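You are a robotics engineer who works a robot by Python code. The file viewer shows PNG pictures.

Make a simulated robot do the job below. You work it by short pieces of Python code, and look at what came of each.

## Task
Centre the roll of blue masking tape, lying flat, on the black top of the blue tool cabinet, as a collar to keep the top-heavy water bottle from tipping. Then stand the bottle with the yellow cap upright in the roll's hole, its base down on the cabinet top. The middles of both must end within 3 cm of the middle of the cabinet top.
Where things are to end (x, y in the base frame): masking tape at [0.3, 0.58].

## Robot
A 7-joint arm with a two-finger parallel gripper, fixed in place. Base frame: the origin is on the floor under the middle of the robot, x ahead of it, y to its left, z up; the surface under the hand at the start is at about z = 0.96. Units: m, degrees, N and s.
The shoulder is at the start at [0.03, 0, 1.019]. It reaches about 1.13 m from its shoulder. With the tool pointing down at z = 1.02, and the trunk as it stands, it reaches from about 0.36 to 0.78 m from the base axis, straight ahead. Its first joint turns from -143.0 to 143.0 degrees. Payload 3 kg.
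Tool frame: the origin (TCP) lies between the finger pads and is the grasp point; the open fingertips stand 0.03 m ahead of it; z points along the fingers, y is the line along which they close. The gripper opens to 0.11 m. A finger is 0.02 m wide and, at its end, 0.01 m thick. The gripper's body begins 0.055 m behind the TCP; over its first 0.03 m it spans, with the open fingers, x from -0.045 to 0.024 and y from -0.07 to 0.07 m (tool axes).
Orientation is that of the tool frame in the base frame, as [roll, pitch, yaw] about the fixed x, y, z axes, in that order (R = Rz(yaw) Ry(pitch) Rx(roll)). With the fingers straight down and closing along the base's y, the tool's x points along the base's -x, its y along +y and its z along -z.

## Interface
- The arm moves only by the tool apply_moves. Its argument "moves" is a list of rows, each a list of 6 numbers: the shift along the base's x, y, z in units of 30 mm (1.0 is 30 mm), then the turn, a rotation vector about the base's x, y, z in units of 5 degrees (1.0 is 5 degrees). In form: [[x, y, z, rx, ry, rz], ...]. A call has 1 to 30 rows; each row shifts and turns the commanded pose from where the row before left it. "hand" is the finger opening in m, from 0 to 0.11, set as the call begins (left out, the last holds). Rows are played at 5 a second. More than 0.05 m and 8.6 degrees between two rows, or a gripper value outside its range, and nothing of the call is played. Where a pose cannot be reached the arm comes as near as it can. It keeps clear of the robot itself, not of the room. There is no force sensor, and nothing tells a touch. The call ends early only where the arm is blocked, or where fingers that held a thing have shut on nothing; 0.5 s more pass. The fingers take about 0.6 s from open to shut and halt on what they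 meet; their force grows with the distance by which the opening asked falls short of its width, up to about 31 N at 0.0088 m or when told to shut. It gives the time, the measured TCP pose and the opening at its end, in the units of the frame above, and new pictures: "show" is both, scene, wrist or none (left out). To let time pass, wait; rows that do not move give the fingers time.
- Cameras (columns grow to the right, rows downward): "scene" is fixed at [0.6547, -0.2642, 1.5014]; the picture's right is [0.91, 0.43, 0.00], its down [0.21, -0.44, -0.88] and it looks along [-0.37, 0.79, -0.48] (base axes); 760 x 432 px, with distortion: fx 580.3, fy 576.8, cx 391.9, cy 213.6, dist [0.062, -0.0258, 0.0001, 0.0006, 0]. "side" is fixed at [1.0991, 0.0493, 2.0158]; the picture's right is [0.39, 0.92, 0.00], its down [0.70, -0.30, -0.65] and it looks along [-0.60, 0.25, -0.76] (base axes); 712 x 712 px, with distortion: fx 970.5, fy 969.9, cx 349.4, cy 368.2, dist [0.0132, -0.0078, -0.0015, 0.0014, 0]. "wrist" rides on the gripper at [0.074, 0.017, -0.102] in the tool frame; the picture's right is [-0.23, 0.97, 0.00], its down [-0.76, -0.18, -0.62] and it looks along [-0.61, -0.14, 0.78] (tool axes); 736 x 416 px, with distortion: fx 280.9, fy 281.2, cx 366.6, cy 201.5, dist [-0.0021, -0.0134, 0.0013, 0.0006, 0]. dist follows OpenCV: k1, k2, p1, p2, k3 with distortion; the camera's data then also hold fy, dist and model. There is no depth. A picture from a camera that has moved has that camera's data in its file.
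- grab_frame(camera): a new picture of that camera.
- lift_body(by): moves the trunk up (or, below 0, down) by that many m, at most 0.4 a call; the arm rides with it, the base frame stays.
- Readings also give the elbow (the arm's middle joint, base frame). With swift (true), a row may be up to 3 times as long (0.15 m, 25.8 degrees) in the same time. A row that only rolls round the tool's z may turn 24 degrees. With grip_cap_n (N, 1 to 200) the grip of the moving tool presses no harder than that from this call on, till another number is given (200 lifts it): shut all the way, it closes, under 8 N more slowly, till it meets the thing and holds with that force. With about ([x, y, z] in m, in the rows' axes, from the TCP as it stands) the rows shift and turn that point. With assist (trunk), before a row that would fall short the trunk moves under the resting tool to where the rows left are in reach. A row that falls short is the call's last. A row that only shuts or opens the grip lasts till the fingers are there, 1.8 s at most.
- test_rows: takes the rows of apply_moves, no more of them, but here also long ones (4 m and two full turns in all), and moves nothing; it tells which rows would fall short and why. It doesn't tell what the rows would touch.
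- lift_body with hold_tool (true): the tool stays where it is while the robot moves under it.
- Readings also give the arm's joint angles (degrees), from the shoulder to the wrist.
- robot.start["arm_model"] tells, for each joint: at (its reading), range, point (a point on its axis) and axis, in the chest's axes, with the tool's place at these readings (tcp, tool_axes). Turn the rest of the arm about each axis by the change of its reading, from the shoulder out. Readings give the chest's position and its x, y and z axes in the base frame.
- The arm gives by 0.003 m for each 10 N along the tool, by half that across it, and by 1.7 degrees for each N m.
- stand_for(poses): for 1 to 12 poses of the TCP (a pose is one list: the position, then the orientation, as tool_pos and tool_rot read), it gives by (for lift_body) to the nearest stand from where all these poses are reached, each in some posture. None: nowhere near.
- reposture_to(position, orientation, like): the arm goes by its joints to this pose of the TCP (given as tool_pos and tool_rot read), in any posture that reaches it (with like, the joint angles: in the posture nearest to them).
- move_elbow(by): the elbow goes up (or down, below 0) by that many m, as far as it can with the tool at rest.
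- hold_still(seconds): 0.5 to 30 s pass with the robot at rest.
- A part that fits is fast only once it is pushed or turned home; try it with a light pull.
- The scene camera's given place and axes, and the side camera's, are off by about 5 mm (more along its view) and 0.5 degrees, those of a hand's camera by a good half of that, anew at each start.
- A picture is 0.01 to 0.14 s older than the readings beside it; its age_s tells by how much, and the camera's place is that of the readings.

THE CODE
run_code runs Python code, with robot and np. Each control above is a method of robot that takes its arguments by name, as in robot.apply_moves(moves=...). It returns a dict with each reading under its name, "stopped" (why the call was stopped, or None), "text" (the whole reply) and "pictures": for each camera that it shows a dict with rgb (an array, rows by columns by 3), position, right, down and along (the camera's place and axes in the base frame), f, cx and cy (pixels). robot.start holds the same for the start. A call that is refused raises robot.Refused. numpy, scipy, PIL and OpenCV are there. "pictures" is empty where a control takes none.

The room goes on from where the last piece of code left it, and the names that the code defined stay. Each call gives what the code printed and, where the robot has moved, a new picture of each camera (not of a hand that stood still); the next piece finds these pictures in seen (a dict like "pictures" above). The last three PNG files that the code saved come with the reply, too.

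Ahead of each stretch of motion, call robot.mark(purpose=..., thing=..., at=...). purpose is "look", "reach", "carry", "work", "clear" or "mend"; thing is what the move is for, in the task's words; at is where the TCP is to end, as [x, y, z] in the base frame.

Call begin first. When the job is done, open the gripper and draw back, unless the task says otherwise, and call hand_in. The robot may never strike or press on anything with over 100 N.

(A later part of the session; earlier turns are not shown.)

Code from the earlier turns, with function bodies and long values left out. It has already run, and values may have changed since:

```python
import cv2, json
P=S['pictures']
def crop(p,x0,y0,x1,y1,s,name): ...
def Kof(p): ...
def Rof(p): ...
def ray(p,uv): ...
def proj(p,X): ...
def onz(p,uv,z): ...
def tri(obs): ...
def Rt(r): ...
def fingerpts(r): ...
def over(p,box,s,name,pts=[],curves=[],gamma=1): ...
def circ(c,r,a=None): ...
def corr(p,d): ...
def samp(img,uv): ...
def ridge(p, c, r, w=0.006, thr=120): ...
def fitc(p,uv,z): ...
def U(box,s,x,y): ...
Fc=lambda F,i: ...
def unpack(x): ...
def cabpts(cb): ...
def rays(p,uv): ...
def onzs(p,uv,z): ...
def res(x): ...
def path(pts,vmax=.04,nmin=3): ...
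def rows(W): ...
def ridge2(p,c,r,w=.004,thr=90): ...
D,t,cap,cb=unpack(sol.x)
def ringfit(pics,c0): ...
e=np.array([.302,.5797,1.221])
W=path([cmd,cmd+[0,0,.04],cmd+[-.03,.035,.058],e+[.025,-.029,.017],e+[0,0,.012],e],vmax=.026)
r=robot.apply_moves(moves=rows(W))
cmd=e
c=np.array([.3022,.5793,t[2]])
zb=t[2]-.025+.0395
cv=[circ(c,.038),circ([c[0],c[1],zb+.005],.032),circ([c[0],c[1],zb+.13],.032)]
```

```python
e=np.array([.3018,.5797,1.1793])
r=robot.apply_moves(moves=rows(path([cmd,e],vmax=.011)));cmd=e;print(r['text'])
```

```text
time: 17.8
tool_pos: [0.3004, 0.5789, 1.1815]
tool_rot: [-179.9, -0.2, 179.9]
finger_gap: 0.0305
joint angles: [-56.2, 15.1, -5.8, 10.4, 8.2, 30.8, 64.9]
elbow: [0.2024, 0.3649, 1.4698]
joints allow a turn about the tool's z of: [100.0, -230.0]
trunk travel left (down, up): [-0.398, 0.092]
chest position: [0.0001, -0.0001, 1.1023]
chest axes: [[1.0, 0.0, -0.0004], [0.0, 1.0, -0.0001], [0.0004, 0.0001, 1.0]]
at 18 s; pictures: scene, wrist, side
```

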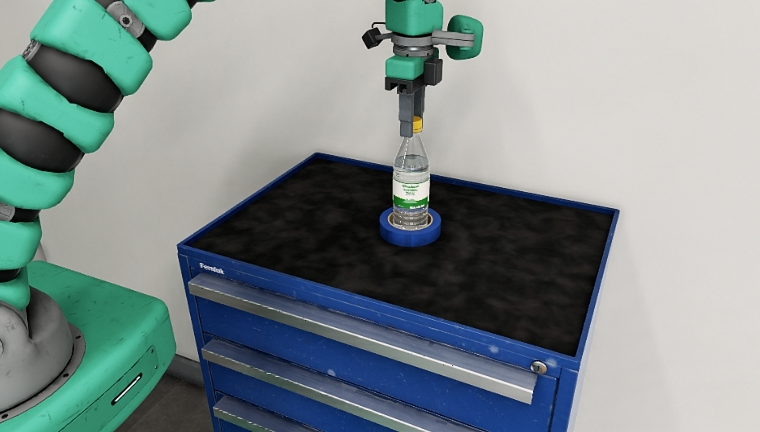

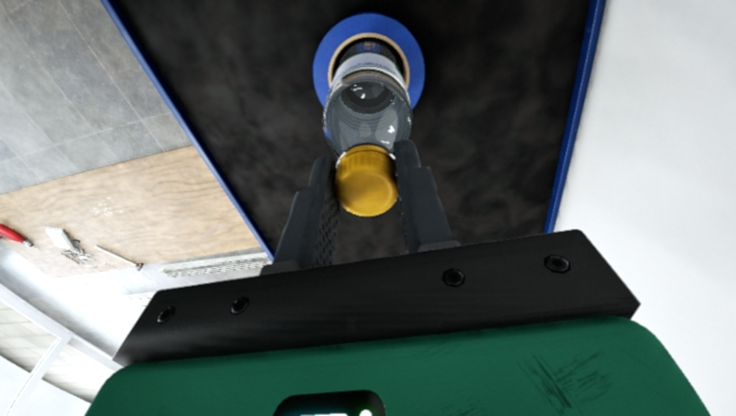

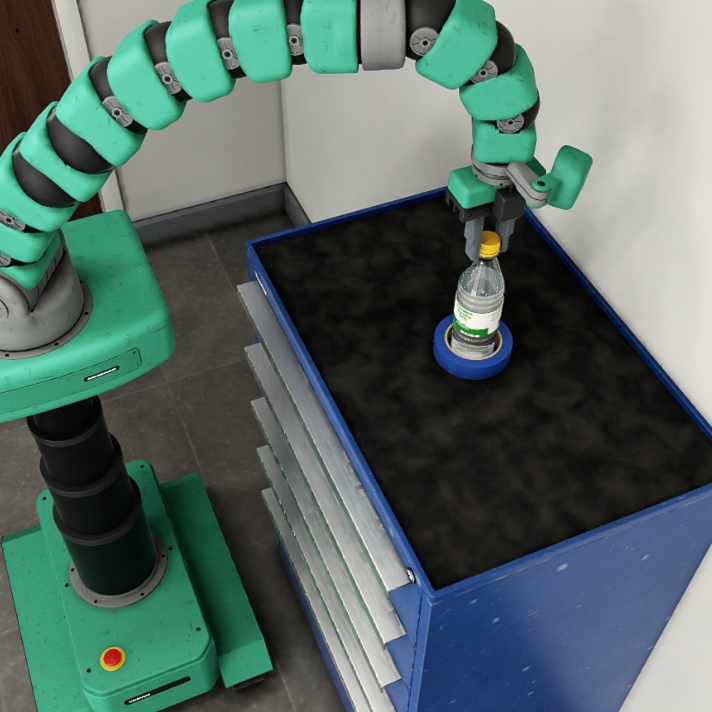

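```python
e=np.array([.265,.515,1.29])
W=path([cmd,cmd+[0,0,.05],cmd+[0,0,.095],e],vmax=.034)
tr=robot.test_rows(moves=rows(W))['text'];print(tr)
robot.mark(purpose='clear',thing='bottle with the yellow cap',at=list(map(float,e)))
r=robot.apply_moves(moves=[[0]*6],hand=.085);print(r['finger_gap'])
if r['finger_gap']>.07 and 'every row' in tr:
    r=robot.apply_moves(moves=rows(W));cmd=e;print(r['text'])
```

```text
every row is in reach
0.0851
time: 20.5
tool_pos: [0.2615, 0.5144, 1.2913]
tool_rot: [180.0, -0.2, 179.9]
finger_gap: 0.0851
joint angles: [-56.2, 10.4, -5.6, 11.6, 10.0, 34.0, 64.2]
elbow: [0.1608, 0.2986, 1.5443]
joints allow a turn about the tool's z of: [100.0, -240.0]
trunk travel left (down, up): [-0.398, 0.092]
chest position: [-0.0002, -0.0003, 1.1023]
chest axes: [[1.0, 0.0, -0.0002], [0.0, 1.0, 0.0], [0.0002, 0.0, 1.0]]
at 21 s; pictures: scene, wrist, side
```

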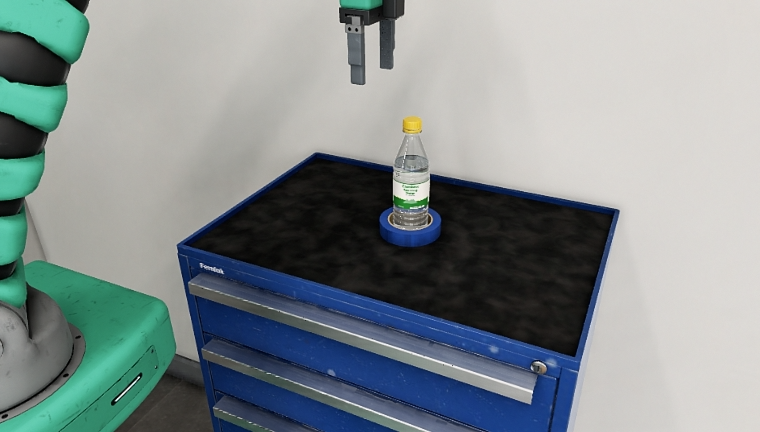

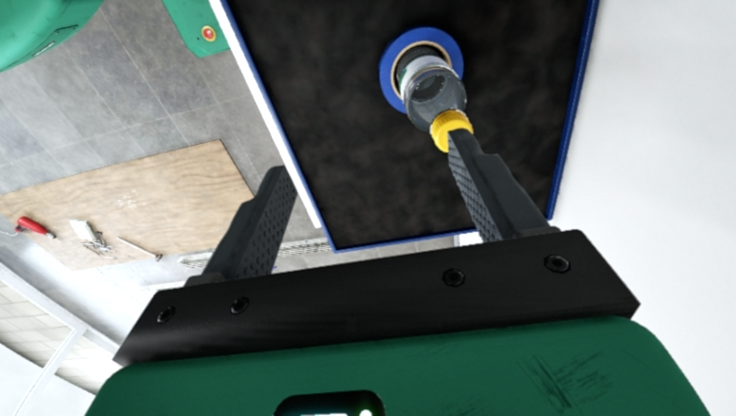

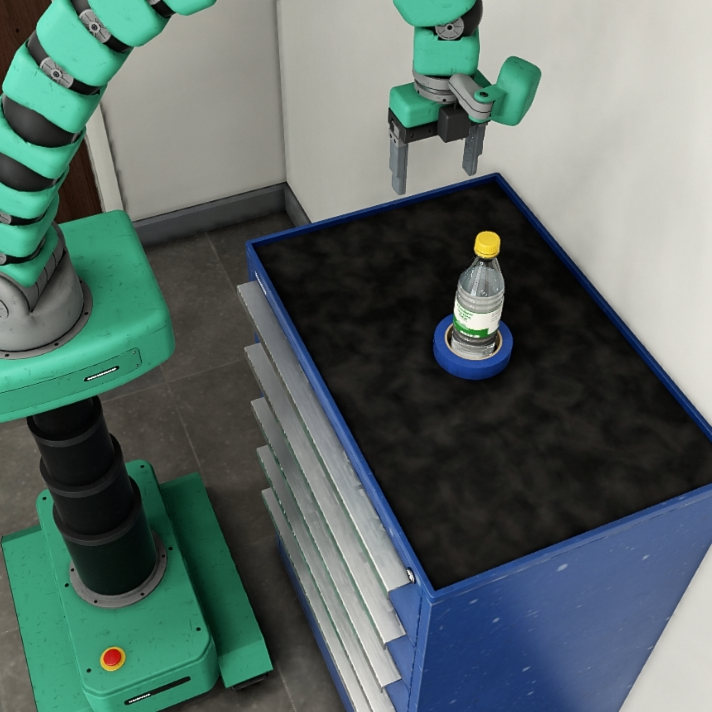

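```python
def capc(pics):
    o=[]
    for n in('scene','side'):
        a=np.asarray(pics[n]['rgb']).astype(int);m=((a[...,0]>170)&(a[...,1]>140)&(a[...,0]-a[...,2]>90)).astype(np.uint8)
        k,l,st,ce=cv2.connectedComponentsWithStats(m);i=1+st[1:,4].argmax();o.append((corr(pics[n],D[n]),ce[i]))
    return tri(o)
print('cap start',capc(P));print('cap end',capc(seen));print('cabinet middle',cb[:2])
ringfit({'wrist':seen['wrist']},[.302,.579])
cv=[circ(c,.038),circ(c,.0565),circ([c[0],c[1],cap[2]],.015)]
over(corr(seen['scene'],D['scene']),(360,105,465,255),6,'b.png',[],cv)
over(corr(seen['side'],D['side']),(420,220,535,390),6,'c.png',[],cv)
```

```text
cap start (array([0.4419, 0.4182, 1.1654]), [array([-0., -0.]), array([0., 0.])])
cap end (array([0.3037, 0.5784, 1.1658]), [array([-0.1, -0.1]), array([0.1, 0.2])])
cabinet middle [0.3025 0.5773]
wrist [0.3014 0.5781 0.0414] 48 0.0005166254759455102
at 21 s; pictures: b.png, c.png
```

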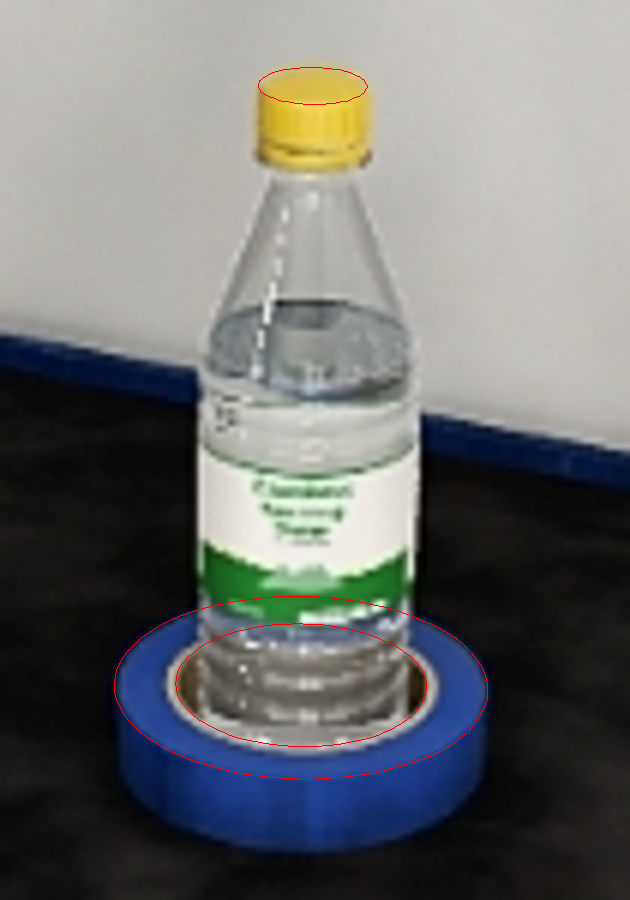

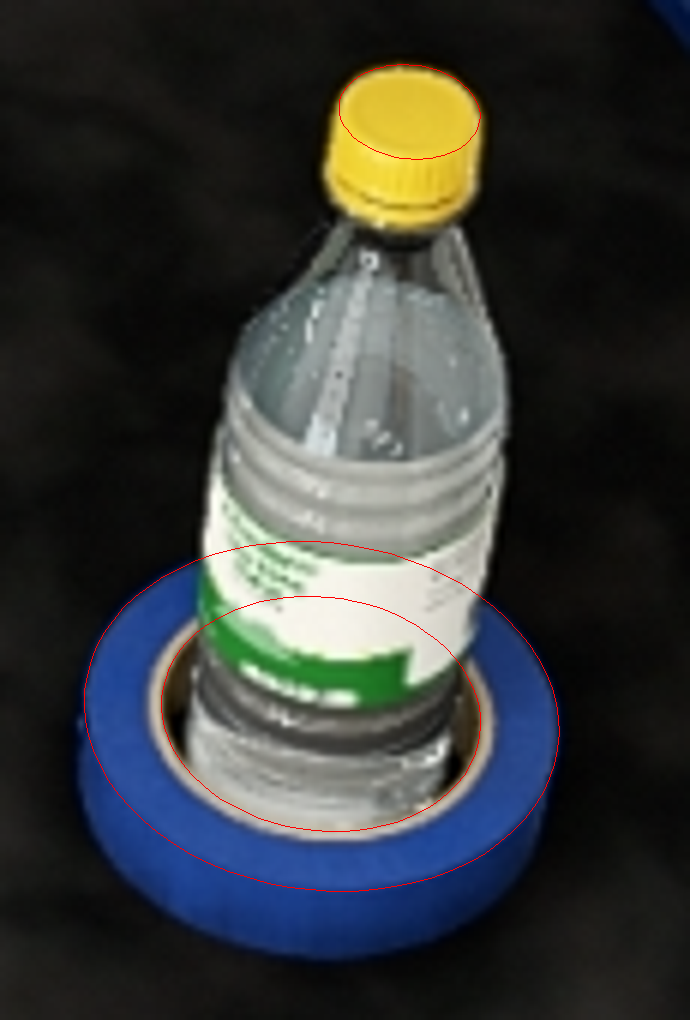

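Request:
hand_in()

```text
Handed in.
```

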